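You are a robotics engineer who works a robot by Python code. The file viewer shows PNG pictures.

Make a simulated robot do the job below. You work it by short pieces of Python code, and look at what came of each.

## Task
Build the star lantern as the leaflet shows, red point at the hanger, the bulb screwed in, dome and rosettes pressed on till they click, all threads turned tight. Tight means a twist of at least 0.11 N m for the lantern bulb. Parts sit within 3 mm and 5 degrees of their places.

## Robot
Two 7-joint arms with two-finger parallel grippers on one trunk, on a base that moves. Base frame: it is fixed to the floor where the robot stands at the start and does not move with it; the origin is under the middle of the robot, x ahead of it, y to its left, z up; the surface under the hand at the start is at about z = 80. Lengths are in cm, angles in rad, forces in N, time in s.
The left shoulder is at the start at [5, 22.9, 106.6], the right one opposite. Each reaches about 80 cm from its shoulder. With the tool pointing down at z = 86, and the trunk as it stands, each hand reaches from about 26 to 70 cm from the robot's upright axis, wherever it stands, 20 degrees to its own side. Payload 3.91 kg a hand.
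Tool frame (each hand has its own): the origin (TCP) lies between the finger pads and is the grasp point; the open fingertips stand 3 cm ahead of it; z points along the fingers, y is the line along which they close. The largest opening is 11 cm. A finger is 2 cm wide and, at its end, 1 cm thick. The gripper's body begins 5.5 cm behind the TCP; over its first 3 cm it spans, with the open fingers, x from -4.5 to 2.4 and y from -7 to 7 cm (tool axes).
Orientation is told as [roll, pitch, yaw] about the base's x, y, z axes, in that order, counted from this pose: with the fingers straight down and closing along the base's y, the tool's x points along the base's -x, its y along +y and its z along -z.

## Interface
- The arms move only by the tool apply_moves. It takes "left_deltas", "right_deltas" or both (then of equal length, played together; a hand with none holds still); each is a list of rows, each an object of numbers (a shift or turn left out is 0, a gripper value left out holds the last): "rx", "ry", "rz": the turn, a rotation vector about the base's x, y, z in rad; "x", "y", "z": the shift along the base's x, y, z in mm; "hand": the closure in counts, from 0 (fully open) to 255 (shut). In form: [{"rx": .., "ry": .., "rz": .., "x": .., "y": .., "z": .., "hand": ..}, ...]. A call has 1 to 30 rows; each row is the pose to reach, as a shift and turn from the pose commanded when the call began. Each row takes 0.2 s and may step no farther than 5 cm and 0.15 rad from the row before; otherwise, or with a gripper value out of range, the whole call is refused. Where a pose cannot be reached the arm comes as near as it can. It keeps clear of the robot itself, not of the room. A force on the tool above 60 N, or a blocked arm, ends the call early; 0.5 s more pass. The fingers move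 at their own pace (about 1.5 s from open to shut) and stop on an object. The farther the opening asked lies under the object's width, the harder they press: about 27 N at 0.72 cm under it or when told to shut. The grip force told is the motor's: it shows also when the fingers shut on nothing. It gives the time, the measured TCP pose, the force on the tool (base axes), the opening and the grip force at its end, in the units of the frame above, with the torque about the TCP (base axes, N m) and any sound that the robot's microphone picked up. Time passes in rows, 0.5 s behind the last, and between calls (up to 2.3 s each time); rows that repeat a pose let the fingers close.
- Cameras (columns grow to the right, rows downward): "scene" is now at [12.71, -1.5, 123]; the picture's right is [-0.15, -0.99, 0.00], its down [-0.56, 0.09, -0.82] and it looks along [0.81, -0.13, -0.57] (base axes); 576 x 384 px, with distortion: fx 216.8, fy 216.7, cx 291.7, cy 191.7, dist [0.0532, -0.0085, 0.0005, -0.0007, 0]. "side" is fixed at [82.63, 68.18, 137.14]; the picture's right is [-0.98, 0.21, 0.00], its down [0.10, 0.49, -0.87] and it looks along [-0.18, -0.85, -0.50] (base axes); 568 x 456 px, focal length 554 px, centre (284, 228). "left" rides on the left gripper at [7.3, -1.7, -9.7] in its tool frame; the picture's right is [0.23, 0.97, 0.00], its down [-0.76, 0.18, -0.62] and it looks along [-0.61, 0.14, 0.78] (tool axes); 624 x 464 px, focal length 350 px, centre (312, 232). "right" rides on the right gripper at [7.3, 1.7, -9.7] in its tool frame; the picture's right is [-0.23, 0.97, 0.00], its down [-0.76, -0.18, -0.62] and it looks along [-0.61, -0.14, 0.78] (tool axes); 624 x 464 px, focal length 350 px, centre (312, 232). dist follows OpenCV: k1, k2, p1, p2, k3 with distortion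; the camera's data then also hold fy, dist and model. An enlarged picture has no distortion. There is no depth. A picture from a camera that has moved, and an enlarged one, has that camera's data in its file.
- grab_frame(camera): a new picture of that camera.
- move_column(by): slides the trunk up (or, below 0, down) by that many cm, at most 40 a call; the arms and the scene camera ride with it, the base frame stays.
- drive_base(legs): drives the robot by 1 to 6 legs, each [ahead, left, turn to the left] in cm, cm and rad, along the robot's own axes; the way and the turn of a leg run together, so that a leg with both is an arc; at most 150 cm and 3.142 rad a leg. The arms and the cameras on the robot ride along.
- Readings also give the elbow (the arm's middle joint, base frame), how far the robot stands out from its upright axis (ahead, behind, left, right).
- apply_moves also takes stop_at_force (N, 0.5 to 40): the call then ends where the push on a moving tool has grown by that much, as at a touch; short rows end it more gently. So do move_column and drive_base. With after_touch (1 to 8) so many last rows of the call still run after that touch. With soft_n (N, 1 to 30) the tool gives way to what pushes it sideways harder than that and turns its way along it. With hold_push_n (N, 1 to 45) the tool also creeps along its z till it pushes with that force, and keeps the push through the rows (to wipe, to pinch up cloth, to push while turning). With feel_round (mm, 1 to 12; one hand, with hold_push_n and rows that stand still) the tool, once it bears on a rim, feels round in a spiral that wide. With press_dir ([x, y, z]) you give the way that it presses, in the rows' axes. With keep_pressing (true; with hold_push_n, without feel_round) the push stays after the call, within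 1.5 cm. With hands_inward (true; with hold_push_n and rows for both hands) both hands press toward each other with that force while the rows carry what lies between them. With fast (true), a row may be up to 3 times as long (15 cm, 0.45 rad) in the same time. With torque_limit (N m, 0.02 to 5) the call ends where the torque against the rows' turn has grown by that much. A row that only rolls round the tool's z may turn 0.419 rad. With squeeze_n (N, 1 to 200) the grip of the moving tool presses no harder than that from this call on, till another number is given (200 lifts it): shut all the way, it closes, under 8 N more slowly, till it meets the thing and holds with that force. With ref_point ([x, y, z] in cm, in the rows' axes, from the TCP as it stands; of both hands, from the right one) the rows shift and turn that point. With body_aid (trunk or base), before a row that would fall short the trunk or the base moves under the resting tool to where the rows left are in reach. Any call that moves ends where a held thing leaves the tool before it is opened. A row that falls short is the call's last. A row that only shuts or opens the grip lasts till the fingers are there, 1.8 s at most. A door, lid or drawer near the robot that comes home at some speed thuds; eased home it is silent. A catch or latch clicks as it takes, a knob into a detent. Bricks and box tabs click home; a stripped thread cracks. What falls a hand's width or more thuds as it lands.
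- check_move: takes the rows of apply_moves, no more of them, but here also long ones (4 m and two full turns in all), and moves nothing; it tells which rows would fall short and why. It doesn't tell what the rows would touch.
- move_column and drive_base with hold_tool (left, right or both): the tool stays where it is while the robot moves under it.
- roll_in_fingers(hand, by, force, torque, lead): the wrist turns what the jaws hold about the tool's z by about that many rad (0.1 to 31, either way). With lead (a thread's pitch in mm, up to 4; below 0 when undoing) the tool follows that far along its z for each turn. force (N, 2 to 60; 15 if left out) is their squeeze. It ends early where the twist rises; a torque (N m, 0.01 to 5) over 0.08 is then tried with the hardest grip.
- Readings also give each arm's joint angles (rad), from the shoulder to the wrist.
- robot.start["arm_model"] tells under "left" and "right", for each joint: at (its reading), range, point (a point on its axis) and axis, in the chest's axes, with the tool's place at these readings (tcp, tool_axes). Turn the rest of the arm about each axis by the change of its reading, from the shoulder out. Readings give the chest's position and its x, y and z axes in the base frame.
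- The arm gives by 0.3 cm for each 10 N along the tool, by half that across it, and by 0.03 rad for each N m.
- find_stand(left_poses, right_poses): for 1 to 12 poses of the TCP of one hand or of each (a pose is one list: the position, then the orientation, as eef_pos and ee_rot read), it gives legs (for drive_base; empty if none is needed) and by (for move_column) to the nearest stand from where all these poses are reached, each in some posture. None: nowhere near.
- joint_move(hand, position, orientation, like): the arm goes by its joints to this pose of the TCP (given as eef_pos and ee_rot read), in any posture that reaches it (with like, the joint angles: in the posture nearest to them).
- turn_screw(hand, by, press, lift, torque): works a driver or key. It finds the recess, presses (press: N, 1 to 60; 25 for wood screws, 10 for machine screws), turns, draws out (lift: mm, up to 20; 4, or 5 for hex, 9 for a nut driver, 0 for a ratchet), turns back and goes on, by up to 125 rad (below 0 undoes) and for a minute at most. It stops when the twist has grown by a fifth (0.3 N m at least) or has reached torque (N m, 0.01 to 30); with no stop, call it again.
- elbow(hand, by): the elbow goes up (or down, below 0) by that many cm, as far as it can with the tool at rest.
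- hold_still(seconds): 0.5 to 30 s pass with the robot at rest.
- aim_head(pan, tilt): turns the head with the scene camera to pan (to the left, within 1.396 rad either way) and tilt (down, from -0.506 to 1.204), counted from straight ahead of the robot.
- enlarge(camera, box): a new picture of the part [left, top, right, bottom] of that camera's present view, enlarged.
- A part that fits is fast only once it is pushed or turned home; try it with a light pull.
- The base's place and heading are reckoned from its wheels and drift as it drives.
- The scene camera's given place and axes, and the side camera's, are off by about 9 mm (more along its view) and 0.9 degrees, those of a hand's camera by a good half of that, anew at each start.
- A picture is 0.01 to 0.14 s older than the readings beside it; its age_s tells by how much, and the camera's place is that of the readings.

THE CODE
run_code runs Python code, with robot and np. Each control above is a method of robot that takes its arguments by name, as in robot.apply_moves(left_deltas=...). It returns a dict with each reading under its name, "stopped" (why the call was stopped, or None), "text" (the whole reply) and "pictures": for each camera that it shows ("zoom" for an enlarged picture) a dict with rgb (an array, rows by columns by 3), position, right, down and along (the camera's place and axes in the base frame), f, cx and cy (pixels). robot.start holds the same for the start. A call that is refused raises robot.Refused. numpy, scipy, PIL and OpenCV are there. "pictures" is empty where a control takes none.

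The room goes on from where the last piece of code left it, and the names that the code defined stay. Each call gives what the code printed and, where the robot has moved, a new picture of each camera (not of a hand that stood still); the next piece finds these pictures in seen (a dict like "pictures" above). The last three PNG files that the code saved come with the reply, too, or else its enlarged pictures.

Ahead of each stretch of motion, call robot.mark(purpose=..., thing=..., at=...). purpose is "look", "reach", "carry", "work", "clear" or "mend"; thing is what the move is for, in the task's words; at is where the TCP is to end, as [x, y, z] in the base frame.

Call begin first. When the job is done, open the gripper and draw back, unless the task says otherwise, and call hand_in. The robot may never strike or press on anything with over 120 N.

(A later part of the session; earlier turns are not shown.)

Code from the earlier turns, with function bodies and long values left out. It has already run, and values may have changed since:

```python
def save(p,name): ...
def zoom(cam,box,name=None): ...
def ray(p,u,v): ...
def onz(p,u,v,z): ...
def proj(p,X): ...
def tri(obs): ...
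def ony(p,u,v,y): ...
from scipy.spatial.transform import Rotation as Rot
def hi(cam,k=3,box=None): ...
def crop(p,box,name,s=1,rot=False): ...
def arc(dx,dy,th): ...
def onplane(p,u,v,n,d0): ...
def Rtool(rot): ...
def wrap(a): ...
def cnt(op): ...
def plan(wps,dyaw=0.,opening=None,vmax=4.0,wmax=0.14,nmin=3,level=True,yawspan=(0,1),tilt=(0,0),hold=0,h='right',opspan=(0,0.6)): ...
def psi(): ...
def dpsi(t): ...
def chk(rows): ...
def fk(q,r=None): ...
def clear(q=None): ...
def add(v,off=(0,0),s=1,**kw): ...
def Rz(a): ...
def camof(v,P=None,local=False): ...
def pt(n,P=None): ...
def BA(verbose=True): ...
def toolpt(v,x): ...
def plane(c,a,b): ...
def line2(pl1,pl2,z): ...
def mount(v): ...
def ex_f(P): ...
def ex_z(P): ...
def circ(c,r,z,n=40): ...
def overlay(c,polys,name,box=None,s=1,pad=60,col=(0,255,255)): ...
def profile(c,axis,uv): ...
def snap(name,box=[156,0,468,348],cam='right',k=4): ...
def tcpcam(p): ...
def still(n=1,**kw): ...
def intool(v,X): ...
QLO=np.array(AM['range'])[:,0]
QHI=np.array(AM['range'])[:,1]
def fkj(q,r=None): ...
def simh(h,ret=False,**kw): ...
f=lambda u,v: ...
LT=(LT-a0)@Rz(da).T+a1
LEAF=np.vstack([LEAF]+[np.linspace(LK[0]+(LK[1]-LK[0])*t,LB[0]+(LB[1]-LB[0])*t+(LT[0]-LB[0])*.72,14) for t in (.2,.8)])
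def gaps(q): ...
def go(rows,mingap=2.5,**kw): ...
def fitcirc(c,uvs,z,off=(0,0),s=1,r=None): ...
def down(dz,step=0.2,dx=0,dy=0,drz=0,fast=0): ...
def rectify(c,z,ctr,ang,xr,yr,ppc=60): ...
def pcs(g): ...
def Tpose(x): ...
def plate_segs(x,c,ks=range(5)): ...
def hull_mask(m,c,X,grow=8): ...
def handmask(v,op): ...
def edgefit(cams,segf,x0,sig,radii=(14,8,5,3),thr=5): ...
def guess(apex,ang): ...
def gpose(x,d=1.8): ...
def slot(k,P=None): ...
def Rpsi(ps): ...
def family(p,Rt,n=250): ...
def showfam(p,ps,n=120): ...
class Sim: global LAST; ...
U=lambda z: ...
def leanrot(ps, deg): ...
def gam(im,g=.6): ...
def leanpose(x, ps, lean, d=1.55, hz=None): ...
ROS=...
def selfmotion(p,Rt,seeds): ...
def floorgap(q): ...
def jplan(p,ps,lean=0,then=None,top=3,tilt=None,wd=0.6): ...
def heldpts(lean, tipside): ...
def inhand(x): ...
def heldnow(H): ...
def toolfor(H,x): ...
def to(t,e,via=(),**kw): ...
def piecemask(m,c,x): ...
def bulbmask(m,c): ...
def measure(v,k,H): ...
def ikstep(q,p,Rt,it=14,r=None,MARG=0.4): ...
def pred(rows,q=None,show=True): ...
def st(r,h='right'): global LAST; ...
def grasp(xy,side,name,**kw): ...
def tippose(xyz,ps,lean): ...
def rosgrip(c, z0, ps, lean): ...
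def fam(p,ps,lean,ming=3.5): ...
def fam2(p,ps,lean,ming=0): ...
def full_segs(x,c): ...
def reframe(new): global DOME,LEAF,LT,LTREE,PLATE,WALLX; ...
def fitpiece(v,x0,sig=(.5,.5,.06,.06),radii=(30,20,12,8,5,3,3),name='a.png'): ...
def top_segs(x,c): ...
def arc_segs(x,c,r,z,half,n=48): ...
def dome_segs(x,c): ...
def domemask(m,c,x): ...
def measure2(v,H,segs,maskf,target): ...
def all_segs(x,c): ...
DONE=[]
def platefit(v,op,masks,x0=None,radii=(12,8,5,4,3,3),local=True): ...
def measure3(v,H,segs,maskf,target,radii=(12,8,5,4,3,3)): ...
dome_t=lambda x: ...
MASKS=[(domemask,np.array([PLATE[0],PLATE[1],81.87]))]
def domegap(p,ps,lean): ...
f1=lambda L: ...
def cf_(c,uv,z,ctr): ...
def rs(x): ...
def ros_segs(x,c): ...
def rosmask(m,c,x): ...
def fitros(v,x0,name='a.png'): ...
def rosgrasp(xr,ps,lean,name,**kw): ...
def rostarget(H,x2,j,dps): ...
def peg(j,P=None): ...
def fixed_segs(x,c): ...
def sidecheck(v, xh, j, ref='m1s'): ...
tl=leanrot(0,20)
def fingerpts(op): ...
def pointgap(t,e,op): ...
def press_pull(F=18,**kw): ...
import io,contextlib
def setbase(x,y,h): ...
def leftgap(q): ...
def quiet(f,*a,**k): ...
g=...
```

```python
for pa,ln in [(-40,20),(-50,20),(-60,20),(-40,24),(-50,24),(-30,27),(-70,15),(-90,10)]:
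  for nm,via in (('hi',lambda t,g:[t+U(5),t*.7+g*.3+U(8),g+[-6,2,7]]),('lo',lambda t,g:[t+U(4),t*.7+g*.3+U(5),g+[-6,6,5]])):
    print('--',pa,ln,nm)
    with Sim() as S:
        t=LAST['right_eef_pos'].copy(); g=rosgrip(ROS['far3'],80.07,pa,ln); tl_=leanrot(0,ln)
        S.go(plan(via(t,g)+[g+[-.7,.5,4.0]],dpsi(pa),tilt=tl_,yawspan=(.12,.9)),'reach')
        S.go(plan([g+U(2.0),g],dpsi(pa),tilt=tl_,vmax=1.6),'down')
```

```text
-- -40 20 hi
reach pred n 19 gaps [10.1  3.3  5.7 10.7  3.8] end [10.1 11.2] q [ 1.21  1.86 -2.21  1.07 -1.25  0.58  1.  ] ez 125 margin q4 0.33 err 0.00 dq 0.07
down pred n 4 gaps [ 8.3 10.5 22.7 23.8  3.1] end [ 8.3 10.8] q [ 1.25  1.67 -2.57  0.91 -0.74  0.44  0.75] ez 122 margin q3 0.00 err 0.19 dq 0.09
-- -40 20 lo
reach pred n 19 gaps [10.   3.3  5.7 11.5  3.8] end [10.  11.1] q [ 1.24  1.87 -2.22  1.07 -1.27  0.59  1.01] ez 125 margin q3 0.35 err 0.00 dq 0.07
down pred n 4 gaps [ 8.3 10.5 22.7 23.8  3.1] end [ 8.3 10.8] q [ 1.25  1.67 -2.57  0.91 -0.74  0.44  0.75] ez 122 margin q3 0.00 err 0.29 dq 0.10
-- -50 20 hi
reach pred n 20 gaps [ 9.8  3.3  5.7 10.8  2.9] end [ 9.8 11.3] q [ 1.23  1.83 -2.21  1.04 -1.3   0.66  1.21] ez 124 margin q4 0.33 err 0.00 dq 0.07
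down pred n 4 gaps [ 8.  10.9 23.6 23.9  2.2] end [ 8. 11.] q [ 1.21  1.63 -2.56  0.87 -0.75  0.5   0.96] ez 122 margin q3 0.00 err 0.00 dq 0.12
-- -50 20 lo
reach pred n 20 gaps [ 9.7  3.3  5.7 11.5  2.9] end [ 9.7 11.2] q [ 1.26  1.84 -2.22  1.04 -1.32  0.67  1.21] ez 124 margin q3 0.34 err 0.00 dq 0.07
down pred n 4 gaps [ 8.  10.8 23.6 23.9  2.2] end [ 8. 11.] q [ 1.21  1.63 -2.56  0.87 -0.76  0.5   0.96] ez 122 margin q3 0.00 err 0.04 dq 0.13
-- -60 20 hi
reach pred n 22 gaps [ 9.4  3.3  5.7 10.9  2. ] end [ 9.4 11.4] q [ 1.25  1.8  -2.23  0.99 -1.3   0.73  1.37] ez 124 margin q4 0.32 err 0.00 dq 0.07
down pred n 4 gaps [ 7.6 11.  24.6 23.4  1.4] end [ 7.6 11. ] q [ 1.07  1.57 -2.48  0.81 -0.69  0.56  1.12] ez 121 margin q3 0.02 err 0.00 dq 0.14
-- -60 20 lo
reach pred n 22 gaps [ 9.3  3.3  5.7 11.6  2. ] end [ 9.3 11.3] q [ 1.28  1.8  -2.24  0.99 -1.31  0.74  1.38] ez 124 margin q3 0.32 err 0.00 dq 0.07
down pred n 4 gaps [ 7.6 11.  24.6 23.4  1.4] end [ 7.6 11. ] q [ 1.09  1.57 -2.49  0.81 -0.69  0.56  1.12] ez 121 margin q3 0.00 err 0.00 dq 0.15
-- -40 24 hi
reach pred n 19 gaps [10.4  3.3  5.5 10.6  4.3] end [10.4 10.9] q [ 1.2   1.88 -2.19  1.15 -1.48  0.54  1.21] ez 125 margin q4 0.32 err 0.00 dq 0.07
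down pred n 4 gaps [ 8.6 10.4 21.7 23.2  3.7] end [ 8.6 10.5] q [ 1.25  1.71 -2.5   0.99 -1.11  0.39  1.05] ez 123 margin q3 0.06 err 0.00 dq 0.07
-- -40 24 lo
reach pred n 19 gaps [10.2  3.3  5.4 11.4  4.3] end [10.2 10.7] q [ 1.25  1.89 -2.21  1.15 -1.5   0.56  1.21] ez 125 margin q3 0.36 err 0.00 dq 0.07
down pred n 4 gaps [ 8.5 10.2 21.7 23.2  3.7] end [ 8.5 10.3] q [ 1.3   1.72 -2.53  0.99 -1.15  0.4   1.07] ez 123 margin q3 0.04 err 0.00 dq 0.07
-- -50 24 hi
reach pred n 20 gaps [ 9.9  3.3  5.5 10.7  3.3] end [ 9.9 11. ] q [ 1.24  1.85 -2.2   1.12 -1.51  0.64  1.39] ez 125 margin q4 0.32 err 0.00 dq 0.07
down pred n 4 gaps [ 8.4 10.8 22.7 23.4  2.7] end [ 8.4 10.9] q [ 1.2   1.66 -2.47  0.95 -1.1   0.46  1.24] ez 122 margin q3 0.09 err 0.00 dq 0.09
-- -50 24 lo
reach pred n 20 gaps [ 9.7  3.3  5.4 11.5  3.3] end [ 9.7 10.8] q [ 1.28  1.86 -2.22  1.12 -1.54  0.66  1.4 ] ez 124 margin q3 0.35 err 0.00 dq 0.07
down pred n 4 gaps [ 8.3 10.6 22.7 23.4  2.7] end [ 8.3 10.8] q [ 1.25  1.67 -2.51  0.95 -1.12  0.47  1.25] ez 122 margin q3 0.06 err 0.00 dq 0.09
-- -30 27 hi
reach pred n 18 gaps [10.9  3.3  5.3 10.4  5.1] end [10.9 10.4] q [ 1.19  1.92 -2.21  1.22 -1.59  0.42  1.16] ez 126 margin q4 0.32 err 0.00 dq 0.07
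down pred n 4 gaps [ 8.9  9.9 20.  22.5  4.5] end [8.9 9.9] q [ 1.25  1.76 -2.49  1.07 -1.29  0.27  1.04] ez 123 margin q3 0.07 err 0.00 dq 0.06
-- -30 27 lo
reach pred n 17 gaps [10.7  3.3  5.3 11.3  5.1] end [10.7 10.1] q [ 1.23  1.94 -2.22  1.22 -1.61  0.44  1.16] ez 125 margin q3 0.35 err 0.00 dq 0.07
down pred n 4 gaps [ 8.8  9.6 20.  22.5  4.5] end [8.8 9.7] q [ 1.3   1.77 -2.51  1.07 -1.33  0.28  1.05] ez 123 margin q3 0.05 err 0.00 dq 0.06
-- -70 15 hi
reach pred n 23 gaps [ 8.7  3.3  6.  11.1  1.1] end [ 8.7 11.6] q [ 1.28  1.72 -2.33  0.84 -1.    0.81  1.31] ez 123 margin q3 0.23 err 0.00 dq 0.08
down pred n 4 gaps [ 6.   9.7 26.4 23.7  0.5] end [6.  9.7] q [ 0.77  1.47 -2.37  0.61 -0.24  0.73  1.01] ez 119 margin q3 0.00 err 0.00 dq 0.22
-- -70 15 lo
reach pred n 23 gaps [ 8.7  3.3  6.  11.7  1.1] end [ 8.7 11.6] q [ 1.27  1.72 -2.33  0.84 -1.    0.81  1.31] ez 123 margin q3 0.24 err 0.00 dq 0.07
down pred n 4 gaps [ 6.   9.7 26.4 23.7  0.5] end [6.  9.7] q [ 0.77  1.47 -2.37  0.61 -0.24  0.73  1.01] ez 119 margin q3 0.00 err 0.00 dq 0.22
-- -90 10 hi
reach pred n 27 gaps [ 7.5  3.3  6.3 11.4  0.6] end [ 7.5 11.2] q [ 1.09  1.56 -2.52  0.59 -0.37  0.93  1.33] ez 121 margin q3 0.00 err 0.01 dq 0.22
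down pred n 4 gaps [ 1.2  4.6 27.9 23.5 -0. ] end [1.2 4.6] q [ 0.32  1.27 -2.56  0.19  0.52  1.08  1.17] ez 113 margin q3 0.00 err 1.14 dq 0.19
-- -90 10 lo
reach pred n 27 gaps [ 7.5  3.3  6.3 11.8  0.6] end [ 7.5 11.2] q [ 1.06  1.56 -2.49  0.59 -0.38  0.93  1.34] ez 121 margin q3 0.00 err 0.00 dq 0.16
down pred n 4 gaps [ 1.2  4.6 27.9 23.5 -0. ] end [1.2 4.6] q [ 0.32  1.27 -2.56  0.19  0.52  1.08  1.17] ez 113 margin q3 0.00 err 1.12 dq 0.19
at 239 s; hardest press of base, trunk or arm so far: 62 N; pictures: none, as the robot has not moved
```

```python
for pa,ln in [(-40,28),(-45,26),(-35,30),(-25,30),(-25,33),(-15,33),(-5,33)]:
  for nm,via in (('hi',lambda t,g:[t+U(5),t*.7+g*.3+U(8),g+[-6,2,7]]),('hi2',lambda t,g:[t+U(6),t*.6+g*.4+[2,3,11],g+[-4,4,9]])):
    print('--',pa,ln,nm)
    with Sim() as S:
        t=LAST['right_eef_pos'].copy(); g=rosgrip(ROS['far3'],80.07,pa,ln); tl_=leanrot(0,ln)
        S.go(plan(via(t,g)+[g+[-.7,.5,4.0]],dpsi(pa),tilt=tl_,yawspan=(.12,.9)),'reach')
        S.go(plan([g+U(2.0),g],dpsi(pa),tilt=tl_,vmax=1.6),'down')
        S.go(plan([g+[-1,0,4],[86,-28,93],[74,-4,95]],dpsi(-5),tilt=tl_),'carry')
```

```text
-- -40 28 hi
reach pred n 19 gaps [10.3  3.3  5.2 10.5  4.6] end [10.3 10.3] q [ 1.24  1.91 -2.21  1.22 -1.73  0.54  1.43] ez 125 margin q4 0.32 err 0.00 dq 0.07
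down pred n 4 gaps [ 8.8 10.1 20.7 22.4  4. ] end [ 8.8 10.3] q [ 1.21  1.73 -2.45  1.07 -1.46  0.35  1.39] ez 123 margin q3 0.12 err 0.00 dq 0.05
carry pred n 19 gaps [ 8.5  7.2  8.9 11.   4.1] end [8.5 9. ] q [ 1.07  1.58 -1.53  2.28 -2.34  1.44  2.07] ez 123 margin q3 0.12 err 0.00 dq 0.07
-- -40 28 hi2
reach pred n 19 gaps [10.7  3.3  5.6 10.8  4.6] end [10.7 10.8] q [ 1.16  1.89 -2.17  1.22 -1.69  0.51  1.44] ez 126 margin q4 0.30 err 0.00 dq 0.06
down pred n 4 gaps [ 9.  10.5 20.7 22.4  4. ] end [ 9.  10.6] q [ 1.12  1.71 -2.39  1.07 -1.41  0.33  1.38] ez 123 margin q3 0.17 err 0.00 dq 0.05
carry pred n 19 gaps [ 8.5  7.4  8.9 11.   4.1] end [8.5 9. ] q [ 1.02  1.58 -1.49  2.28 -2.34  1.44  2.07] ez 123 margin q3 0.17 err 0.00 dq 0.08
-- -45 26 hi
reach pred n 19 gaps [10.1  3.3  5.3 10.6  4. ] end [10.1 10.7] q [ 1.24  1.88 -2.2   1.17 -1.62  0.59  1.41] ez 125 margin q4 0.32 err 0.00 dq 0.07
down pred n 4 gaps [ 8.6 10.5 21.7 23.   3.4] end [ 8.6 10.6] q [ 1.21  1.7  -2.46  1.01 -1.28  0.41  1.31] ez 123 margin q3 0.11 err 0.00 dq 0.07
carry pred n 19 gaps [ 8.6  7.9  9.6 11.1  3.5] end [8.6 9.2] q [ 1.    1.59 -1.46  2.27 -2.29  1.41  2.04] ez 123 margin q3 0.11 err 0.00 dq 0.08
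-- -45 26 hi2
reach pred n 19 gaps [10.5  3.3  5.7 10.9  4. ] end [10.5 11.2] q [ 1.15  1.86 -2.16  1.17 -1.57  0.56  1.41] ez 125 margin q4 0.30 err 0.00 dq 0.07
down pred n 4 gaps [ 8.7 10.7 21.7 23.   3.4] end [ 8.7 10.8] q [ 1.12  1.69 -2.4   1.01 -1.24  0.39  1.3 ] ez 123 margin q3 0.16 err 0.00 dq 0.07
carry pred n 19 gaps [ 8.6  8.   9.6 11.1  3.5] end [8.6 9.2] q [ 0.96  1.59 -1.41  2.27 -2.29  1.41  2.04] ez 123 margin q3 0.16 err 0.00 dq 0.07
-- -35 30 hi
reach pred n 18 gaps [10.4  3.3  5.  10.4  5. ] end [10.4  9.7] q [ 1.26  1.94 -2.22  1.26 -1.85  0.5   1.45] ez 125 margin q4 0.32 err 0.00 dq 0.07
down pred n 4 gaps [ 9.   9.7 19.7 21.8  4.4] end [9.  9.9] q [ 1.22  1.75 -2.46  1.11 -1.66  0.3   1.49] ez 123 margin q3 0.11 err 0.00 dq 0.05
carry pred n 19 gaps [ 8.3  6.5  8.3 10.9  4.4] end [8.3 8.8] q [ 1.14  1.57 -1.62  2.29 -2.38  1.46  2.1 ] ez 122 margin q3 0.11 err 0.00 dq 0.07
-- -35 30 hi2
reach pred n 18 gaps [10.9  3.3  5.6 10.8  5. ] end [10.9 10.3] q [ 1.17  1.92 -2.19  1.26 -1.82  0.46  1.47] ez 126 margin q4 0.29 err 0.00 dq 0.06
down pred n 4 gaps [ 9.2 10.1 19.7 21.8  4.4] end [ 9.2 10.3] q [ 1.11  1.73 -2.39  1.11 -1.62  0.27  1.5 ] ez 124 margin q3 0.17 err 0.00 dq 0.05
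carry pred n 19 gaps [ 8.3  6.7  8.3 10.9  4.4] end [8.3 8.8] q [ 1.09  1.57 -1.57  2.29 -2.38  1.46  2.1 ] ez 122 margin q3 0.17 err 0.00 dq 0.07
-- -25 30 hi
reach pred n 18 gaps [11.   3.3  5.1 10.3  5.7] end [11.   9.6] q [ 1.21  1.96 -2.23  1.27 -1.77  0.35  1.25] ez 126 margin q4 0.32 err 0.00 dq 0.07
down pred n 4 gaps [ 9.2  9.5 18.8 21.8  5.1] end [9.2 9.7] q [ 1.2   1.77 -2.48  1.12 -1.55  0.17  1.24] ez 124 margin q3 0.09 err 0.00 dq 0.05
carry pred n 19 gaps [ 8.3  6.3  7.9 11.   5.1] end [8.3 8.8] q [ 1.17  1.57 -1.64  2.29 -2.38  1.46  2.1 ] ez 122 margin q3 0.09 err 0.00 dq 0.09
-- -25 30 hi2
reach pred n 18 gaps [11.2  3.3  5.6 10.7  5.7] end [11.3 10. ] q [ 1.14  1.94 -2.21  1.27 -1.75  0.32  1.26] ez 126 margin q4 0.30 err 0.00 dq 0.06
down pred n 4 gaps [ 9.4  9.8 18.8 21.8  5.1] end [9.4 9.9] q [ 1.12  1.75 -2.44  1.12 -1.5   0.14  1.23] ez 124 margin q3 0.13 err 0.00 dq 0.05
carry pred n 19 gaps [ 8.3  6.4  7.9 11.   5.1] end [8.3 8.8] q [ 1.13  1.57 -1.61  2.29 -2.38  1.46  2.1 ] ez 122 margin q3 0.13 err 0.00 dq 0.10
-- -25 33 hi
reach pred n 18 gaps [10.4  3.3  4.8 10.2  5.8] end [10.4  8.4] q [ 1.32  2.   -2.27  1.31 -2.04  0.39  1.43] ez 125 margin q2 0.30 err 0.00 dq 0.06
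down pred n 4 gaps [ 8.7  8.2 18.  21.1  5.2] end [8.7 8.3] q [ 1.4   1.85 -2.55  1.16 -2.03  0.24  1.59] ez 123 margin q3 0.02 err 0.00 dq 0.06
carry pred n 19 gaps [ 8.2  5.2  7.2 10.9  5.2] end [8.2 8.6] q [ 1.31  1.55 -1.81  2.31 -2.44  1.5   2.14] ez 122 margin q3 0.02 err 0.00 dq 0.07
-- -25 33 hi2
reach pred n 18 gaps [10.9  3.3  5.4 10.6  5.8] end [10.9  8.9] q [ 1.24  1.97 -2.25  1.31 -2.03  0.36  1.47] ez 126 margin q4 0.29 err 0.00 dq 0.06
down pred n 4 gaps [ 9.1  8.8 18.  21.1  5.2] end [9.1 8.8] q [ 1.3   1.81 -2.52  1.16 -2.06  0.2   1.68] ez 123 margin q3 0.05 err 0.00 dq 0.06
carry pred n 19 gaps [ 8.2  5.4  7.2 10.9  5.2] end [8.2 8.6] q [ 1.24  1.55 -1.74  2.31 -2.44  1.5   2.14] ez 122 margin q3 0.05 err 0.00 dq 0.07
-- -15 33 hi
reach pred n 18 gaps [11.1  3.3  4.9 10.2  6.4] end [11.1  8.7] q [ 1.23  1.99 -2.28  1.29 -1.9   0.21  1.2 ] ez 126 margin q3 0.28 err 0.00 dq 0.06
down pred n 4 gaps [ 8.9  8.1 17.3 21.5  5.5] end [8.9 8.1] q [ 1.38  1.86 -2.57  1.15 -1.92  0.09  1.35] ez 123 margin q3 0.00 err 0.65 dq 0.07
carry pred n 19 gaps [ 8.3  4.6  6.6 10.9  5.6] end [8.3 8.7] q [ 1.42  1.55 -1.92  2.31 -2.44  1.5   2.14] ez 122 margin q3 0.00 err 0.00 dq 0.07
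-- -15 33 hi2
reach pred n 18 gaps [11.2  3.3  5.4 10.6  6.4] end [11.3  8.9] q [ 1.2   1.98 -2.28  1.29 -1.9   0.2   1.23] ez 126 margin q3 0.29 err 0.00 dq 0.06
down pred n 4 gaps [ 8.9  8.2 17.3 21.5  5.5] end [8.9 8.2] q [ 1.36  1.85 -2.57  1.15 -1.95  0.08  1.38] ez 123 margin q3 0.00 err 0.56 dq 0.07
carry pred n 19 gaps [ 8.2  4.6  6.7 10.9  5.6] end [8.2 8.7] q [ 1.4   1.55 -1.9   2.31 -2.44  1.5   2.14] ez 122 margin q3 0.00 err 0.00 dq 0.07
-- -5 33 hi
reach pred n 18 gaps [11.2  3.3  4.9 10.2  6.4] end [12.2 11. ] q [ 0.69  1.85 -2.15  1.25 -1.76 -0.17  1.25] ez 128 margin q4 0.32 err 0.00 dq 0.18
down pred n 4 gaps [ 9.3 10.1 17.  21.   5.7] end [ 9.3 10.1] q [ 0.64  1.67 -2.28  1.1  -1.59 -0.29  1.26] ez 124 margin q3 0.27 err 0.00 dq 0.05
carry pred n 19 gaps [ 9.5  6.9  6.4 11.   5.8] end [18.2 17.8] q [-0.73  2.39 -0.18  2.31  0.81 -0.91 -0.36] ez 139 margin q2 0.07 err 0.00 dq 0.29
-- -5 33 hi2
reach pred n 18 gaps [10.6  3.3  5.4 10.5  6.4] end [10.6  7.8] q [ 1.32  2.04 -2.33  1.25 -1.33  0.15  0.43] ez 125 margin q3 0.23 err 0.00 dq 0.15
down pred n 4 gaps [ 6.2  4.8 17.  21.1  5.6] end [6.2 4.8] q [ 1.67  2.03 -2.57  1.1  -1.33  0.19  0.31] ez 120 margin q3 0.00 err 0.36 dq 0.07
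carry pred n 19 gaps [ 6.4  4.   6.3 11.   5.7] end [8.3 8.7] q [ 1.54  1.55 -2.05  2.31 -2.44  1.49  2.14] ez 122 margin q3 0.00 err 0.00 dq 0.21
at 239 s; hardest press of base, trunk or arm so far: 62 N; pictures: none, as the robot has not moved
```

```python
PA,LN=-40,25; tl3=leanrot(0,LN)
with Sim() as S:
    t=LAST['right_eef_pos'].copy(); g3=rosgrip(ROS['far3'],80.07,PA,LN)
    S.go(plan([t+U(6),t*.6+g3*.4+[2,3,11],g3+[-4,4,9],g3+[-.7,.5,4.0]],dpsi(PA),tilt=tl3,yawspan=(.12,.9)),'reach')
    S.go(plan([g3+U(2.0),g3],dpsi(PA),tilt=tl3,vmax=1.6),'down'); qg=np.array(LAST['right_joint angles'])
    S.go(plan([g3+[-1,0,4],[87,-28,93],[78,-6,95]],dpsi(-5),tilt=tl3),'carry'); qc=np.array(LAST['right_joint angles'])
B=np.array([20.37,-12.54,1.112])
def track(rows,log):
    q=np.array(LAST['right_joint angles'],float); p0,Rr,_,_=fkj(q)
    for row in rows:
        v=np.array([row.get(k,0) for k in ('x','y','z','rx','ry','rz')],float); pp=p0+v[:3]/10
        q2=ikstep(q,pp,Rot.from_rotvec(v[3:]).as_matrix()@Rr); log.append((gaps(q2)[:4].min(),leftgap(q2),np.minimum(q2-QLO,QHI-q2).min(),np.linalg.norm(fkj(q2)[0]-pp),np.abs(q2-q).max(),abs(q2[5]))); q=q2
    Sim.setq(None,q)
def summ(log):
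    L=np.array(log); return 'gap %.1f left %.0f marg %.2f err %.1f dq %.2f q6 %.2f'%(L[:,0].min(),L[:,1].min(),L[:,2].min(),L[:,3].max(),L[:,4].max(),L[:,5].min())
def rest(C,verbose=False,pr=0,lr=20,p3=-22):
    with Sim() as S:
        S.setq(qc); p,Rt,_,_=fkj(qc); q=qc; out=[]; log=[]
        for s in np.linspace(0,1,16)[1:]:
            setbase(*(B+(np.array(C)-B)*s)); q2=ikstep(q,p,Rt); log.append((gaps(q2)[:4].min(),leftgap(q2),np.minimum(q2-QLO,QHI-q2).min(),np.linalg.norm(fkj(q2)[0]-p),np.abs(q2-q).max(),abs(q2[5]))); q=q2
        S.setq(q); out.append(('drive',log,q))
        t=rosgrip(peg(2),81.44,-5,LN); log=[]
        track(plan([[62,-3.5,95],t+U(6),t+U(2),t],dpsi(-5),tilt=tl3),log); out.append(('peg2',log,LAST['right_joint angles']))
        g=rosgrip(ROS['rosr'],80.07,pr,lr); log=[]
        track(plan([t+U(4),[44,-12,92],[41.5,-28,91],g+[-.7,0,4.5],g+U(2),g],dpsi(pr),tilt=leanrot(0,lr)),log); out.append(('rosr',log,LAST['right_joint angles']))
        t=rosgrip(peg(3),81.44,p3,lr); log=[]
        track(plan([g+[-.5,0,3],[42,-28,90],[47,-16,92],t+[-2,1,6],t+U(2),t],dpsi(p3),tilt=leanrot(0,lr)),log); out.append(('peg3',log,LAST['right_joint angles']))
        if verbose:
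            for n,l,q in out: print('   ',n,summ(l),np.round(q,2),fkj(np.array(q))[3][3].round(0))
        else: print(np.round(C,2),summ(sum([l for n,l,q in out],[])))
for C in [(x,y,np.radians(h)) for h in (63.7,50,40,30) for x in (8,0) for y in (-12,-22)]: rest(C)
```

```text
reach pred n 19 gaps [10.6  3.3  5.8 10.9  4.5] end [10.6 11.1] q [ 1.15  1.88 -2.17  1.17 -1.5   0.52  1.26] ez 126 margin q4 0.30 err 0.00 dq 0.06
down pred n 4 gaps [ 8.8 10.6 21.4 23.   3.8] end [ 8.8 10.6] q [ 1.17  1.7  -2.44  1.01 -1.15  0.36  1.12] ez 123 margin q3 0.12 err 0.00 dq 0.07
carry pred n 18 gaps [ 9.   9.2 10.8 12.8  3.9] end [9.9 9.9] q [ 0.89  1.68 -1.35  2.18 -2.23  1.27  1.91] ez 125 margin q3 0.12 err 0.00 dq 0.08
[  8.   -12.     1.11] gap 0.6 left 29 marg 0.00 err 23.9 dq 0.16 q6 1.00
[  8.   -22.     1.11] gap -1.9 left 22 marg 0.00 err 19.0 dq 0.15 q6 1.27
[  0.   -12.     1.11] gap 1.6 left 29 marg 0.00 err 6.4 dq 0.37 q6 0.29
[  0.   -22.     1.11] gap 1.8 left 27 marg 0.00 err 5.9 dq 0.51 q6 0.71
[  8.   -12.     0.87] gap -0.2 left 21 marg 0.00 err 16.6 dq 0.94 q6 0.49
[  8.   -22.     0.87] gap -0.8 left 14 marg 0.00 err 12.0 dq 0.18 q6 1.14
[  0.   -12.     0.87] gap 3.0 left 25 marg 0.00 err 4.1 dq 0.28 q6 0.50
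[  0.   -22.     0.87] gap 2.7 left 18 marg 0.00 err 3.1 dq 0.23 q6 0.85
[  8.  -12.    0.7] gap 0.5 left 15 marg 0.00 err 10.1 dq 0.67 q6 0.70
[  8.  -22.    0.7] gap 0.7 left 8 marg 0.00 err 7.4 dq 0.20 q6 1.12
[  0.  -12.    0.7] gap 3.0 left 18 marg 0.00 err 1.5 dq 0.17 q6 0.58
[  0.  -22.    0.7] gap 2.0 left -1 marg 0.00 err 121.4 dq 1.79 q6 0.62
[  8.   -12.     0.52] gap 1.3 left 9 marg 0.00 err 6.5 dq 0.30 q6 0.80
[  8.   -22.     0.52] gap 0.2 left 4 marg 0.00 err 4.3 dq 0.20 q6 1.14
[  0.   -12.     0.52] gap 2.3 left 12 marg 0.04 err 0.0 dq 0.30 q6 0.67
[  0.   -22.     0.52] gap 1.4 left -3 marg 0.00 err 119.6 dq 1.87 q6 0.62
at 239 s; hardest press of base, trunk or arm so far: 62 N; pictures: none, as the robot has not moved
```

```python
for C in [(0,-12,.7),(0,-12,.52),(-4,-10,.7),(0,-4,.6),(0,-4,.4),(4,0,.35)]: print(C); rest(C,True)
```

```text
(0, -12, 0.7)
    drive gap 3.0 left 29 marg 0.40 err 0.0 dq 0.14 q6 1.22 [ 1.22  0.73 -1.25  0.89 -2.19  1.22  1.01] [ 49. -26. 116.]
    peg2 gap 6.4 left 18 marg 0.35 err 0.0 dq 0.15 q6 1.23 [ 0.91  0.84 -1.42  1.8  -2.51  1.44  1.85] [ 46. -32. 110.]
    rosr gap 3.1 left 19 marg 0.00 err 1.5 dq 0.17 q6 0.58 [ 1.2   1.98 -2.32  2.18 -2.86  0.6   1.69] [ 29. -55. 126.]
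    peg3 gap 3.3 left 26 marg 0.01 err 0.0 dq 0.16 q6 0.61 [ 1.41  1.09 -2.05  1.69 -2.14  1.07  1.97] [ 48. -37. 120.]
(0, -12, 0.52)
    drive gap 2.3 left 24 marg 0.38 err 0.0 dq 0.31 q6 1.13 [ 1.32  0.3  -1.26  0.42 -2.19  1.13  0.8 ] [ 45. -21. 117.]
    peg2 gap 8.6 left 12 marg 0.35 err 0.0 dq 0.20 q6 1.15 [ 0.98  0.6  -1.45  1.63 -2.51  1.44  1.73] [ 43. -32. 109.]
    rosr gap 3.0 left 13 marg 0.05 err 0.0 dq 0.17 q6 0.67 [ 0.73  1.71 -1.75  2.16 -2.76  0.67  1.69] [ 29. -57. 125.]
    peg3 gap 3.2 left 19 marg 0.10 err 0.0 dq 0.16 q6 0.68 [ 1.02  0.85 -1.44  1.53 -2.29  1.3   1.71] [ 43. -39. 112.]
(-4, -10, 0.7)
    drive gap 3.7 left 29 marg 0.41 err 0.0 dq 0.24 q6 1.13 [ 1.27  0.63 -1.23  0.56 -2.14  1.13  0.78] [ 45. -21. 116.]
    peg2 gap 9.4 left 22 marg 0.39 err 0.0 dq 0.19 q6 1.14 [ 0.91  0.91 -1.39  1.73 -2.47  1.35  1.75] [ 42. -31. 111.]
    rosr gap 3.0 left 23 marg 0.04 err 0.0 dq 0.16 q6 0.45 [ 0.84  1.89 -1.99  2.06 -2.82  0.46  1.79] [ 29. -51. 128.]
    peg3 gap 3.2 left 29 marg 0.07 err 0.0 dq 0.16 q6 0.46 [ 1.08  1.14 -1.59  1.56 -2.17  1.13  1.72] [ 42. -37. 116.]
(0, -4, 0.6)
    drive gap 3.7 left 29 marg 0.39 err 0.0 dq 0.14 q6 1.19 [ 1.21  0.77 -1.25  0.94 -2.16  1.19  0.92] [ 47. -24. 116.]
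    peg2 gap 7.9 left 21 marg 0.32 err 0.0 dq 0.15 q6 1.20 [ 0.87  0.95 -1.42  1.89 -2.54  1.37  1.78] [ 43. -31. 111.]
    rosr gap 3.0 left 22 marg 0.00 err 0.0 dq 0.16 q6 0.35 [ 0.94  1.94 -2.09  2.03 -2.83  0.37  1.64] [ 27. -49. 128.]
    peg3 gap 3.2 left 29 marg 0.06 err 0.0 dq 0.16 q6 0.38 [ 1.19  1.19 -1.77  1.7  -2.21  1.09  1.77] [ 43. -36. 118.]
(0, -4, 0.4)
    drive gap 2.7 left 24 marg 0.40 err 0.0 dq 0.30 q6 1.10 [ 1.32  0.3  -1.26  0.45 -2.16  1.1   0.7 ] [ 43. -19. 116.]
    peg2 gap 10.1 left 14 marg 0.33 err 0.0 dq 0.21 q6 1.13 [ 0.96  0.68 -1.46  1.72 -2.53  1.38  1.64] [ 40. -32. 109.]
    rosr gap 3.0 left 15 marg 0.10 err 0.0 dq 0.15 q6 0.50 [ 0.73  1.73 -1.69  2.01 -2.54  0.5   1.35] [ 24. -53. 125.]
    peg3 gap 3.2 left 22 marg 0.16 err 0.0 dq 0.16 q6 0.51 [ 1.    0.88 -1.41  1.52 -2.29  1.25  1.56] [ 39. -37. 112.]
(4, 0, 0.35)
    drive gap 2.6 left 26 marg 0.39 err 0.0 dq 0.15 q6 1.20 [ 1.25  0.51 -1.28  0.91 -2.2   1.2   0.88] [ 46. -23. 115.]
    peg2 gap 8.1 left 14 marg 0.28 err 0.0 dq 0.15 q6 1.21 [ 0.92  0.75 -1.48  1.88 -2.58  1.41  1.68] [ 41. -32. 109.]
    rosr gap 3.0 left 16 marg 0.02 err 0.0 dq 0.15 q6 0.41 [ 0.74  1.79 -1.78  2.01 -2.6   0.41  1.33] [ 24. -50. 127.]
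    peg3 gap 3.2 left 23 marg 0.08 err 0.0 dq 0.16 q6 0.42 [ 1.01  0.97 -1.5   1.68 -2.31  1.22  1.62] [ 40. -37. 113.]
at 239 s; hardest press of base, trunk or arm so far: 62 N; pictures: none, as the robot has not moved
```

```python
with Sim() as S:
    S.setq(qg); S.go(plan([g3+[-1,0,4],[86,-26,93],[76,-5,95],[67,3,95]],dpsi(-5),tilt=tl3),'carry'); qc=np.array(LAST['right_joint angles'])
for C in [(0,-6,.5),(0,-9,.5),(-3,-9,.5),(2,-8,.42)]:
    for pr,lr,p3 in ((0,20,-22),(0,13,-22),(10,13,-22)):
        print(C,pr,lr,p3); rest(C,True,pr,lr,p3)
```

```text
carry pred n 22 gaps [ 5.9  9.3 11.1 12.7  3.9] end [5.9 9.5] q [ 0.96  1.26 -1.34  2.27 -2.28  1.7   2.23] ez 117 margin q3 0.12 err 0.00 dq 0.08
(0, -6, 0.5) 0 20 -22
    drive gap 1.1 left 18 marg 0.29 err 0.0 dq 0.11 q6 1.37 [ 1.24  0.51 -1.36  1.19 -2.27  1.37  1.3 ] [ 45. -23. 115.]
    peg2 gap 11.2 left 16 marg 0.35 err 0.0 dq 0.14 q6 1.38 [ 0.97  0.76 -1.49  1.77 -2.51  1.39  1.73] [ 42. -32. 110.]
    rosr gap 3.0 left 17 marg 0.05 err 0.0 dq 0.16 q6 0.49 [ 0.81  1.8  -1.86  2.06 -2.71  0.49  1.55] [ 26. -53. 127.]
    peg3 gap 3.2 left 24 marg 0.10 err 0.0 dq 0.16 q6 0.50 [ 1.07  0.99 -1.54  1.6  -2.25  1.21  1.69] [ 42. -38. 114.]
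(0, -6, 0.5) 0 13 -22
    drive gap 1.1 left 18 marg 0.29 err 0.0 dq 0.11 q6 1.37 [ 1.24  0.51 -1.36  1.19 -2.27  1.37  1.3 ] [ 45. -23. 115.]
    peg2 gap 11.2 left 16 marg 0.35 err 0.0 dq 0.14 q6 1.38 [ 0.97  0.76 -1.49  1.77 -2.51  1.39  1.73] [ 42. -32. 110.]
    rosr gap 3.0 left 17 marg 0.08 err 0.0 dq 0.15 q6 0.51 [ 0.71  1.78 -1.7   2.01 -2.3   0.51  1.22] [ 27. -52. 127.]
    peg3 gap 3.2 left 25 marg 0.15 err 0.0 dq 0.15 q6 0.52 [ 0.98  0.98 -1.38  1.52 -2.12  1.23  1.52] [ 41. -38. 113.]
(0, -6, 0.5) 10 13 -22
    drive gap 1.1 left 18 marg 0.29 err 0.0 dq 0.11 q6 1.37 [ 1.24  0.51 -1.36  1.19 -2.27  1.37  1.3 ] [ 45. -23. 115.]
    peg2 gap 11.2 left 16 marg 0.35 err 0.0 dq 0.14 q6 1.38 [ 0.97  0.76 -1.49  1.77 -2.51  1.39  1.73] [ 42. -32. 110.]
    rosr gap 2.1 left 17 marg 0.08 err 0.0 dq 0.15 q6 0.45 [ 0.69  1.79 -1.69  2.   -2.24  0.45  0.98] [ 27. -52. 127.]
    peg3 gap 2.4 left 25 marg 0.15 err 0.0 dq 0.15 q6 0.46 [ 0.98  0.98 -1.38  1.52 -2.12  1.23  1.52] [ 41. -38. 113.]
(0, -9, 0.5) 0 20 -22
    drive gap 0.9 left 17 marg 0.29 err 0.0 dq 0.13 q6 1.37 [ 1.26  0.41 -1.37  1.08 -2.27  1.37  1.29] [ 45. -23. 115.]
    peg2 gap 10.9 left 14 marg 0.36 err 0.0 dq 0.15 q6 1.37 [ 0.99  0.67 -1.5   1.69 -2.5   1.41  1.74] [ 43. -32. 110.]
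    rosr gap 3.0 left 14 marg 0.05 err 0.0 dq 0.16 q6 0.59 [ 0.79  1.75 -1.82  2.12 -2.72  0.59  1.61] [ 27. -55. 126.]
    peg3 gap 3.2 left 21 marg 0.10 err 0.0 dq 0.16 q6 0.60 [ 1.06  0.91 -1.51  1.56 -2.26  1.25  1.7 ] [ 42. -38. 113.]
(0, -9, 0.5) 0 13 -22
    drive gap 0.9 left 17 marg 0.29 err 0.0 dq 0.13 q6 1.37 [ 1.26  0.41 -1.37  1.08 -2.27  1.37  1.29] [ 45. -23. 115.]
    peg2 gap 10.9 left 14 marg 0.36 err 0.0 dq 0.15 q6 1.37 [ 0.99  0.67 -1.5   1.69 -2.5   1.41  1.74] [ 43. -32. 110.]
    rosr gap 3.0 left 15 marg 0.08 err 0.0 dq 0.15 q6 0.60 [ 0.74  1.74 -1.7   2.07 -2.36  0.6   1.31] [ 28. -55. 126.]
    peg3 gap 3.2 left 22 marg 0.15 err 0.0 dq 0.15 q6 0.61 [ 1.01  0.9  -1.39  1.48 -2.13  1.26  1.55] [ 42. -39. 113.]
(0, -9, 0.5) 10 13 -22
    drive gap 0.9 left 17 marg 0.29 err 0.0 dq 0.13 q6 1.37 [ 1.26  0.41 -1.37  1.08 -2.27  1.37  1.29] [ 45. -23. 115.]
    peg2 gap 10.9 left 14 marg 0.36 err 0.0 dq 0.15 q6 1.37 [ 0.99  0.67 -1.5   1.69 -2.5   1.41  1.74] [ 43. -32. 110.]
    rosr gap 2.1 left 15 marg 0.08 err 0.0 dq 0.15 q6 0.54 [ 0.74  1.75 -1.7   2.05 -2.32  0.54  1.08] [ 28. -55. 126.]
    peg3 gap 2.4 left 22 marg 0.15 err 0.0 dq 0.15 q6 0.55 [ 1.01  0.9  -1.4   1.48 -2.13  1.26  1.55] [ 42. -39. 113.]
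(-3, -9, 0.5) 0 20 -22
    drive gap 1.1 left 19 marg 0.30 err 0.0 dq 0.17 q6 1.30 [ 1.28  0.35 -1.36  0.88 -2.25  1.3   1.18] [ 42. -21. 115.]
    peg2 gap 12.6 left 15 marg 0.39 err 0.0 dq 0.17 q6 1.31 [ 1.01  0.66 -1.47  1.6  -2.48  1.36  1.66] [ 40. -31. 110.]
    rosr gap 3.0 left 16 marg 0.14 err 0.0 dq 0.16 q6 0.58 [ 0.76  1.72 -1.72  2.04 -2.58  0.58  1.48] [ 25. -55. 125.]
    peg3 gap 3.2 left 22 marg 0.19 err 0.0 dq 0.15 q6 0.59 [ 1.03  0.86 -1.42  1.43 -2.25  1.25  1.59] [ 39. -37. 112.]
(-3, -9, 0.5) 0 13 -22
    drive gap 1.1 left 19 marg 0.30 err 0.0 dq 0.17 q6 1.30 [ 1.28  0.35 -1.36  0.88 -2.25  1.3   1.18] [ 42. -21. 115.]
    peg2 gap 12.6 left 15 marg 0.39 err 0.0 dq 0.17 q6 1.31 [ 1.01  0.66 -1.47  1.6  -2.48  1.36  1.66] [ 40. -31. 110.]
    rosr gap 3.0 left 16 marg 0.17 err 0.0 dq 0.16 q6 0.62 [ 0.75  1.7  -1.64  1.98 -2.22  0.62  1.18] [ 26. -55. 125.]
    peg3 gap 3.2 left 23 marg 0.25 err 0.0 dq 0.16 q6 0.63 [ 1.02  0.85 -1.36  1.34 -2.11  1.25  1.45] [ 39. -37. 112.]
(-3, -9, 0.5) 10 13 -22
    drive gap 1.1 left 19 marg 0.30 err 0.0 dq 0.17 q6 1.30 [ 1.28  0.35 -1.36  0.88 -2.25  1.3   1.18] [ 42. -21. 115.]
    peg2 gap 12.6 left 15 marg 0.39 err 0.0 dq 0.17 q6 1.31 [ 1.01  0.66 -1.47  1.6  -2.48  1.36  1.66] [ 40. -31. 110.]
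    rosr gap 2.1 left 16 marg 0.17 err 0.0 dq 0.16 q6 0.56 [ 0.75  1.71 -1.65  1.96 -2.17  0.56  0.95] [ 26. -55. 125.]
    peg3 gap 2.4 left 23 marg 0.24 err 0.0 dq 0.16 q6 0.58 [ 1.03  0.85 -1.37  1.34 -2.11  1.25  1.45] [ 39. -37. 112.]
(2, -8, 0.42) 0 20 -22
    drive gap 0.5 left 13 marg 0.29 err 0.0 dq 0.12 q6 1.38 [ 1.26  0.34 -1.39  1.1  -2.28  1.38  1.31] [ 45. -23. 115.]
    peg2 gap 10.5 left 11 marg 0.34 err 0.0 dq 0.15 q6 1.39 [ 1.    0.59 -1.53  1.71 -2.52  1.43  1.74] [ 43. -32. 109.]
    rosr gap 3.0 left 12 marg 0.04 err 0.0 dq 0.16 q6 0.62 [ 0.82  1.71 -1.81  2.13 -2.7   0.62  1.53] [ 27. -56. 125.]
    peg3 gap 3.2 left 19 marg 0.08 err 0.0 dq 0.16 q6 0.63 [ 1.07  0.84 -1.53  1.58 -2.28  1.28  1.7 ] [ 43. -39. 113.]
(2, -8, 0.42) 0 13 -22
    drive gap 0.5 left 13 marg 0.29 err 0.0 dq 0.12 q6 1.38 [ 1.26  0.34 -1.39  1.1  -2.28  1.38  1.31] [ 45. -23. 115.]
    peg2 gap 10.5 left 11 marg 0.34 err 0.0 dq 0.15 q6 1.39 [ 1.    0.59 -1.53  1.71 -2.52  1.43  1.74] [ 43. -32. 109.]
    rosr gap 3.0 left 12 marg 0.06 err 0.0 dq 0.15 q6 0.65 [ 0.79  1.7  -1.71  2.08 -2.36  0.65  1.25] [ 27. -56. 125.]
    peg3 gap 3.2 left 20 marg 0.14 err 0.0 dq 0.15 q6 0.66 [ 1.04  0.84 -1.44  1.5  -2.15  1.28  1.56] [ 42. -39. 112.]
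(2, -8, 0.42) 10 13 -22
    drive gap 0.5 left 13 marg 0.29 err 0.0 dq 0.12 q6 1.38 [ 1.26  0.34 -1.39  1.1  -2.28  1.38  1.31] [ 45. -23. 115.]
    peg2 gap 10.5 left 11 marg 0.34 err 0.0 dq 0.15 q6 1.39 [ 1.    0.59 -1.53  1.71 -2.52  1.43  1.74] [ 43. -32. 109.]
    rosr gap 2.1 left 12 marg 0.06 err 0.0 dq 0.15 q6 0.59 [ 0.79  1.71 -1.72  2.07 -2.31  0.59  1.03] [ 27. -56. 125.]
    peg3 gap 2.4 left 20 marg 0.13 err 0.0 dq 0.15 q6 0.60 [ 1.04  0.84 -1.44  1.5  -2.15  1.28  1.57] [ 42. -39. 112.]
at 239 s; hardest press of base, trunk or arm so far: 62 N; pictures: none, as the robot has not moved
```

```python
def legpath(B,legs,n=8):
    x=np.array(B,float); out=[]
    for a,l,th in legs:
        for i in range(n):
            h=x[2]+th/n/2; x=x+np.r_[(Rz(h)@[a/n,l/n,0])[:2],th/n]; out.append(x.copy())
    return out
def legto(A,C):
    th=C[2]-A[2]; k=1 if abs(th)<1e-6 else (th/2)/np.sin(th/2)
    v=Rz(-(A[2]+th/2))@np.r_[np.array(C[:2])-A[:2],0]*k; return [float(v[0]),float(v[1]),float(th)]
def rest(legs,qc,pr=0,lr=15,p3=-22):
    with Sim() as S:
        S.setq(qc); p,Rt,_,_=fkj(qc); q=qc; out=[]; log=[]
        for x in legpath(B,legs):
            setbase(*x); q2=ikstep(q,p,Rt); log.append((gaps(q2)[:4].min(),leftgap(q2),np.minimum(q2-QLO,QHI-q2).min(),np.linalg.norm(fkj(q2)[0]-p),np.abs(q2-q).max(),abs(q2[5]))); q=q2
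        S.setq(q); out.append(('drive',log,q))
        t=rosgrip(peg(2),81.44,-5,LN); log=[]
        track(plan([[59,-2.5,95],t+U(6),t+U(2),t],dpsi(-5),tilt=tl3),log); out.append(('peg2',log,LAST['right_joint angles']))
        g=rosgrip(ROS['rosr'],80.07,pr,lr); log=[]
        track(plan([t+U(4),[46,-12,90],[42,-28,90],g+[-.7,0,4.5],g+U(2),g],dpsi(pr),tilt=leanrot(0,lr)),log); out.append(('rosr',log,LAST['right_joint angles']))
        t=rosgrip(peg(3),81.44,p3,lr); log=[]
        track(plan([g+[-.5,0,3],[42,-28,90],[47,-16,92],t+[-2,1,6],t+U(2),t],dpsi(p3),tilt=leanrot(0,lr)),log); out.append(('peg3',log,LAST['right_joint angles']))
        for n,l,q in out: print('   ',n,summ(l),np.round(q,2),fkj(np.array(q))[3][3].round(0))
C=np.array([-2,-8,.52]); M=np.array([8,-10,1.112]); legs=[legto(B,M),legto(M,C)]; print(legs,legpath(B,legs)[-1])
for Ph in ([72,-2,98],[70,-1,102],[74,-4,100]):
    with Sim() as S:
        S.setq(qg); S.go(plan([g3+[-1,0,4],[86,-26,94],Ph],dpsi(-5),tilt=tl3),'carry'); qc=np.array(LAST['right_joint angles'])
    rest(legs,qc); print(' one leg'); rest([legto(B,C)],qc)
```

```text
[[-3.2009633999833436, 12.215659348228694, 0.0], [-5.47416904992461, 8.782072730364495, -0.5920000000000001]] [-2.002 -8.     0.52 ]
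carry pred n 20 gaps [ 8.2  9.5 10.8 11.2  3.9] end [ 8.2 10.1] q [ 0.92  1.54 -1.24  2.32 -2.2   1.55  2.05] ez 122 margin q3 0.12 err 0.00 dq 0.08
    drive gap 6.1 left 25 marg 0.23 err 0.0 dq 0.19 q6 1.29 [ 1.27  0.5  -1.21  0.92 -2.28  1.34  1.02] [ 44. -23. 116.]
    peg2 gap 11.9 left 16 marg 0.33 err 0.0 dq 0.16 q6 1.35 [ 0.91  0.71 -1.36  1.67 -2.53  1.41  1.64] [ 40. -32. 108.]
    rosr gap 3.0 left 17 marg 0.16 err 0.0 dq 0.15 q6 0.53 [ 0.58  1.75 -1.57  2.02 -2.39  0.53  1.35] [ 27. -53. 126.]
    peg3 gap 3.2 left 24 marg 0.18 err 0.0 dq 0.16 q6 0.53 [ 0.91  0.91 -1.24  1.45 -2.21  1.29  1.49] [ 40. -38. 111.]
 one leg
    drive gap 2.5 left 25 marg 0.33 err 0.0 dq 0.25 q6 1.33 [ 1.28  0.5  -1.23  0.92 -2.27  1.33  1.03] [ 44. -23. 116.]
    peg2 gap 11.9 left 16 marg 0.33 err 0.0 dq 0.16 q6 1.35 [ 0.92  0.71 -1.38  1.67 -2.53  1.4   1.65] [ 40. -32. 109.]
    rosr gap 3.0 left 17 marg 0.16 err 0.0 dq 0.15 q6 0.53 [ 0.6   1.75 -1.58  2.02 -2.38  0.53  1.34] [ 27. -53. 126.]
    peg3 gap 3.2 left 24 marg 0.19 err 0.0 dq 0.16 q6 0.53 [ 0.92  0.92 -1.26  1.45 -2.2   1.28  1.49] [ 40. -38. 112.]
carry pred n 21 gaps [ 8.   9.8 10.9 10.7  3.9] end [ 8. 11.] q [ 0.96  1.5  -1.12  2.38 -2.09  1.71  2.07] ez 122 margin q3 0.12 err 0.00 dq 0.08
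    drive gap 6.3 left 23 marg 0.17 err 0.0 dq 0.16 q6 1.42 [ 1.29  0.52 -1.15  1.06 -2.3   1.47  1.07] [ 44. -24. 117.]
    peg2 gap 12.5 left 16 marg 0.31 err 0.0 dq 0.13 q6 1.42 [ 0.87  0.7  -1.32  1.67 -2.55  1.42  1.62] [ 40. -32. 108.]
    rosr gap 3.0 left 17 marg 0.16 err 0.0 dq 0.15 q6 0.52 [ 0.52  1.75 -1.52  2.02 -2.39  0.52  1.36] [ 27. -53. 127.]
    peg3 gap 3.2 left 24 marg 0.18 err 0.0 dq 0.16 q6 0.52 [ 0.87  0.91 -1.19  1.45 -2.23  1.31  1.47] [ 39. -38. 111.]
 one leg
    drive gap 2.9 left 23 marg 0.27 err 0.0 dq 0.22 q6 1.46 [ 1.31  0.53 -1.19  1.06 -2.27  1.46  1.08] [ 44. -24. 117.]
    peg2 gap 12.6 left 16 marg 0.33 err 0.0 dq 0.13 q6 1.41 [ 0.9   0.71 -1.36  1.67 -2.54  1.41  1.64] [ 40. -32. 108.]
    rosr gap 3.0 left 17 marg 0.16 err 0.0 dq 0.15 q6 0.52 [ 0.57  1.75 -1.56  2.02 -2.39  0.52  1.35] [ 27. -53. 126.]
    peg3 gap 3.2 left 24 marg 0.19 err 0.0 dq 0.16 q6 0.53 [ 0.9   0.91 -1.23  1.45 -2.21  1.29  1.49] [ 40. -38. 111.]
carry pred n 19 gaps [ 9.   9.7 10.9 11.2  3.9] end [ 9.7 11.2] q [ 0.92  1.66 -1.19  2.32 -2.13  1.49  1.96] ez 124 margin q3 0.12 err 0.00 dq 0.08
    drive gap 6.5 left 27 marg 0.24 err 0.0 dq 0.20 q6 1.26 [ 1.29  0.51 -1.15  0.85 -2.28  1.35  0.93] [ 44. -24. 117.]
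    peg2 gap 11.5 left 16 marg 0.31 err 0.0 dq 0.15 q6 1.36 [ 0.88  0.7  -1.32  1.67 -2.55  1.42  1.62] [ 40. -32. 108.]
    rosr gap 3.0 left 17 marg 0.16 err 0.0 dq 0.15 q6 0.52 [ 0.53  1.75 -1.53  2.02 -2.39  0.52  1.36] [ 27. -53. 127.]
    peg3 gap 3.2 left 24 marg 0.18 err 0.0 dq 0.16 q6 0.53 [ 0.88  0.91 -1.19  1.45 -2.23  1.3   1.48] [ 39. -38. 111.]
 one leg
    drive gap 3.2 left 27 marg 0.34 err 0.0 dq 0.27 q6 1.34 [ 1.3   0.51 -1.17  0.85 -2.27  1.34  0.93] [ 44. -24. 117.]
    peg2 gap 11.5 left 16 marg 0.32 err 0.0 dq 0.15 q6 1.35 [ 0.89  0.71 -1.33  1.67 -2.55  1.41  1.63] [ 40. -32. 108.]
    rosr gap 3.0 left 17 marg 0.16 err 0.0 dq 0.15 q6 0.52 [ 0.55  1.75 -1.54  2.02 -2.39  0.52  1.35] [ 27. -53. 127.]
    peg3 gap 3.2 left 24 marg 0.19 err 0.0 dq 0.16 q6 0.53 [ 0.89  0.91 -1.21  1.45 -2.22  1.3   1.48] [ 39. -38. 111.]
at 239 s; hardest press of base, trunk or arm so far: 62 N; pictures: none, as the robot has not moved
```

```python
t=LAST['right_eef_pos'].copy()
robot.mark(purpose="clear",thing="rosette",at=t.round(1).tolist())
print(pointgap(t,LAST['right_ee_rot'],5.2))
r=go(still(1,hand=cnt(5.2)),mingap=2)
t=LAST['right_eef_pos'].copy()
robot.mark(purpose="reach",thing="rosette",at=g3.round(1).tolist())
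r=go(plan([t+U(6),t*.6+g3*.4+[2,3,11],g3+[-4,4,9],g3+[-.7,.5,4.2]],dpsi(PA),tilt=tl3,yawspan=(.12,.9)),mingap=2)
snap('f3a'); xr=fitros('f3a',[*ROS['far3'][:2],79.95]); print(xr, ROS['far3'])
g=rosgrip(xr,xr[2]+.12,PA,LN); rows=plan([g+U(2.0),g],dpsi(PA),tilt=tl3,vmax=1.6); pred(rows); print(robot.check_move(right_deltas=rows)['text'])
```

```text
[ 1.788  6.845 12.504  5.551  0.714]
pred n 1 gaps [11.1  3.3  7.2 13.1 24.3] end [11.1  3.3] q [ 0.98  1.84 -1.94  2.06 -2.43  0.42  0.94] ez 126 margin q5 0.43 err 0.00 dq 0.00
stopped: None t 240.2
 pos [ 74.518 -12.917  84.869] rot [-0.001  0.352 -2.184] F [-0.4, -0.1, 0.3] T [0.0, 0.0, 0.03] open 5.25 grip 0.2
 q [0.976, 1.838, -1.932, 2.066, -2.428, 0.422, 0.939] elbow [68.04, -36.9, 126.22] base [20.38, -12.54, 1.112] chest z 123.4
 > right_mean force: [0.34, -0.9, -1.25]
 psi 54.9 gaps [11.2  3.3  7.2 13.1 24.3]
pred n 19 gaps [10.7  3.3  5.9 10.9  4.4] end [10.7 11.2] q [ 1.15  1.88 -2.17  1.17 -1.5   0.53  1.26] ez 126 margin q4 0.30 err 0.00 dq 0.06
stopped: None t 245.0
 pos [ 94.422 -43.642  87.53 ] rot [0.003 0.435 2.449] F [0.0, 0.2, 0.0] T [0.0, 0.01, 0.03] open 5.25 grip 0.0
 q [1.143, 1.88, -2.168, 1.169, -1.494, 0.52, 1.251] elbow [66.59, -38.07, 125.43] base [20.38, -12.54, 1.112] chest z 123.42
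 psi -39.7 gaps [10.7 11.2 21.2 24.   4.5]
f3a mount [ 7.303  1.706 -9.69 ] [ 0.  0. -0.]
edgefit n 134 med 0.03 inl 1.00 [96.0518, -44.8279, 79.8797, 0.5094]
a.png box [1042, 523, 1416, 901] scale 2
[ 96.052 -44.828  79.88    0.509] [ 96.09  -44.822  81.975]
pred n 6 gaps [ 8.8 10.7 21.3 23.2  3.7] end [ 8.8 10.8] q [ 1.12  1.69 -2.42  1.   -1.08  0.35  1.07] ez 123 margin q3 0.13 err 0.00 dq 0.05
every row is in reach
at 245 s; hardest press of base, trunk or arm so far: 62 N; pictures: scene, right, side, a.png
```

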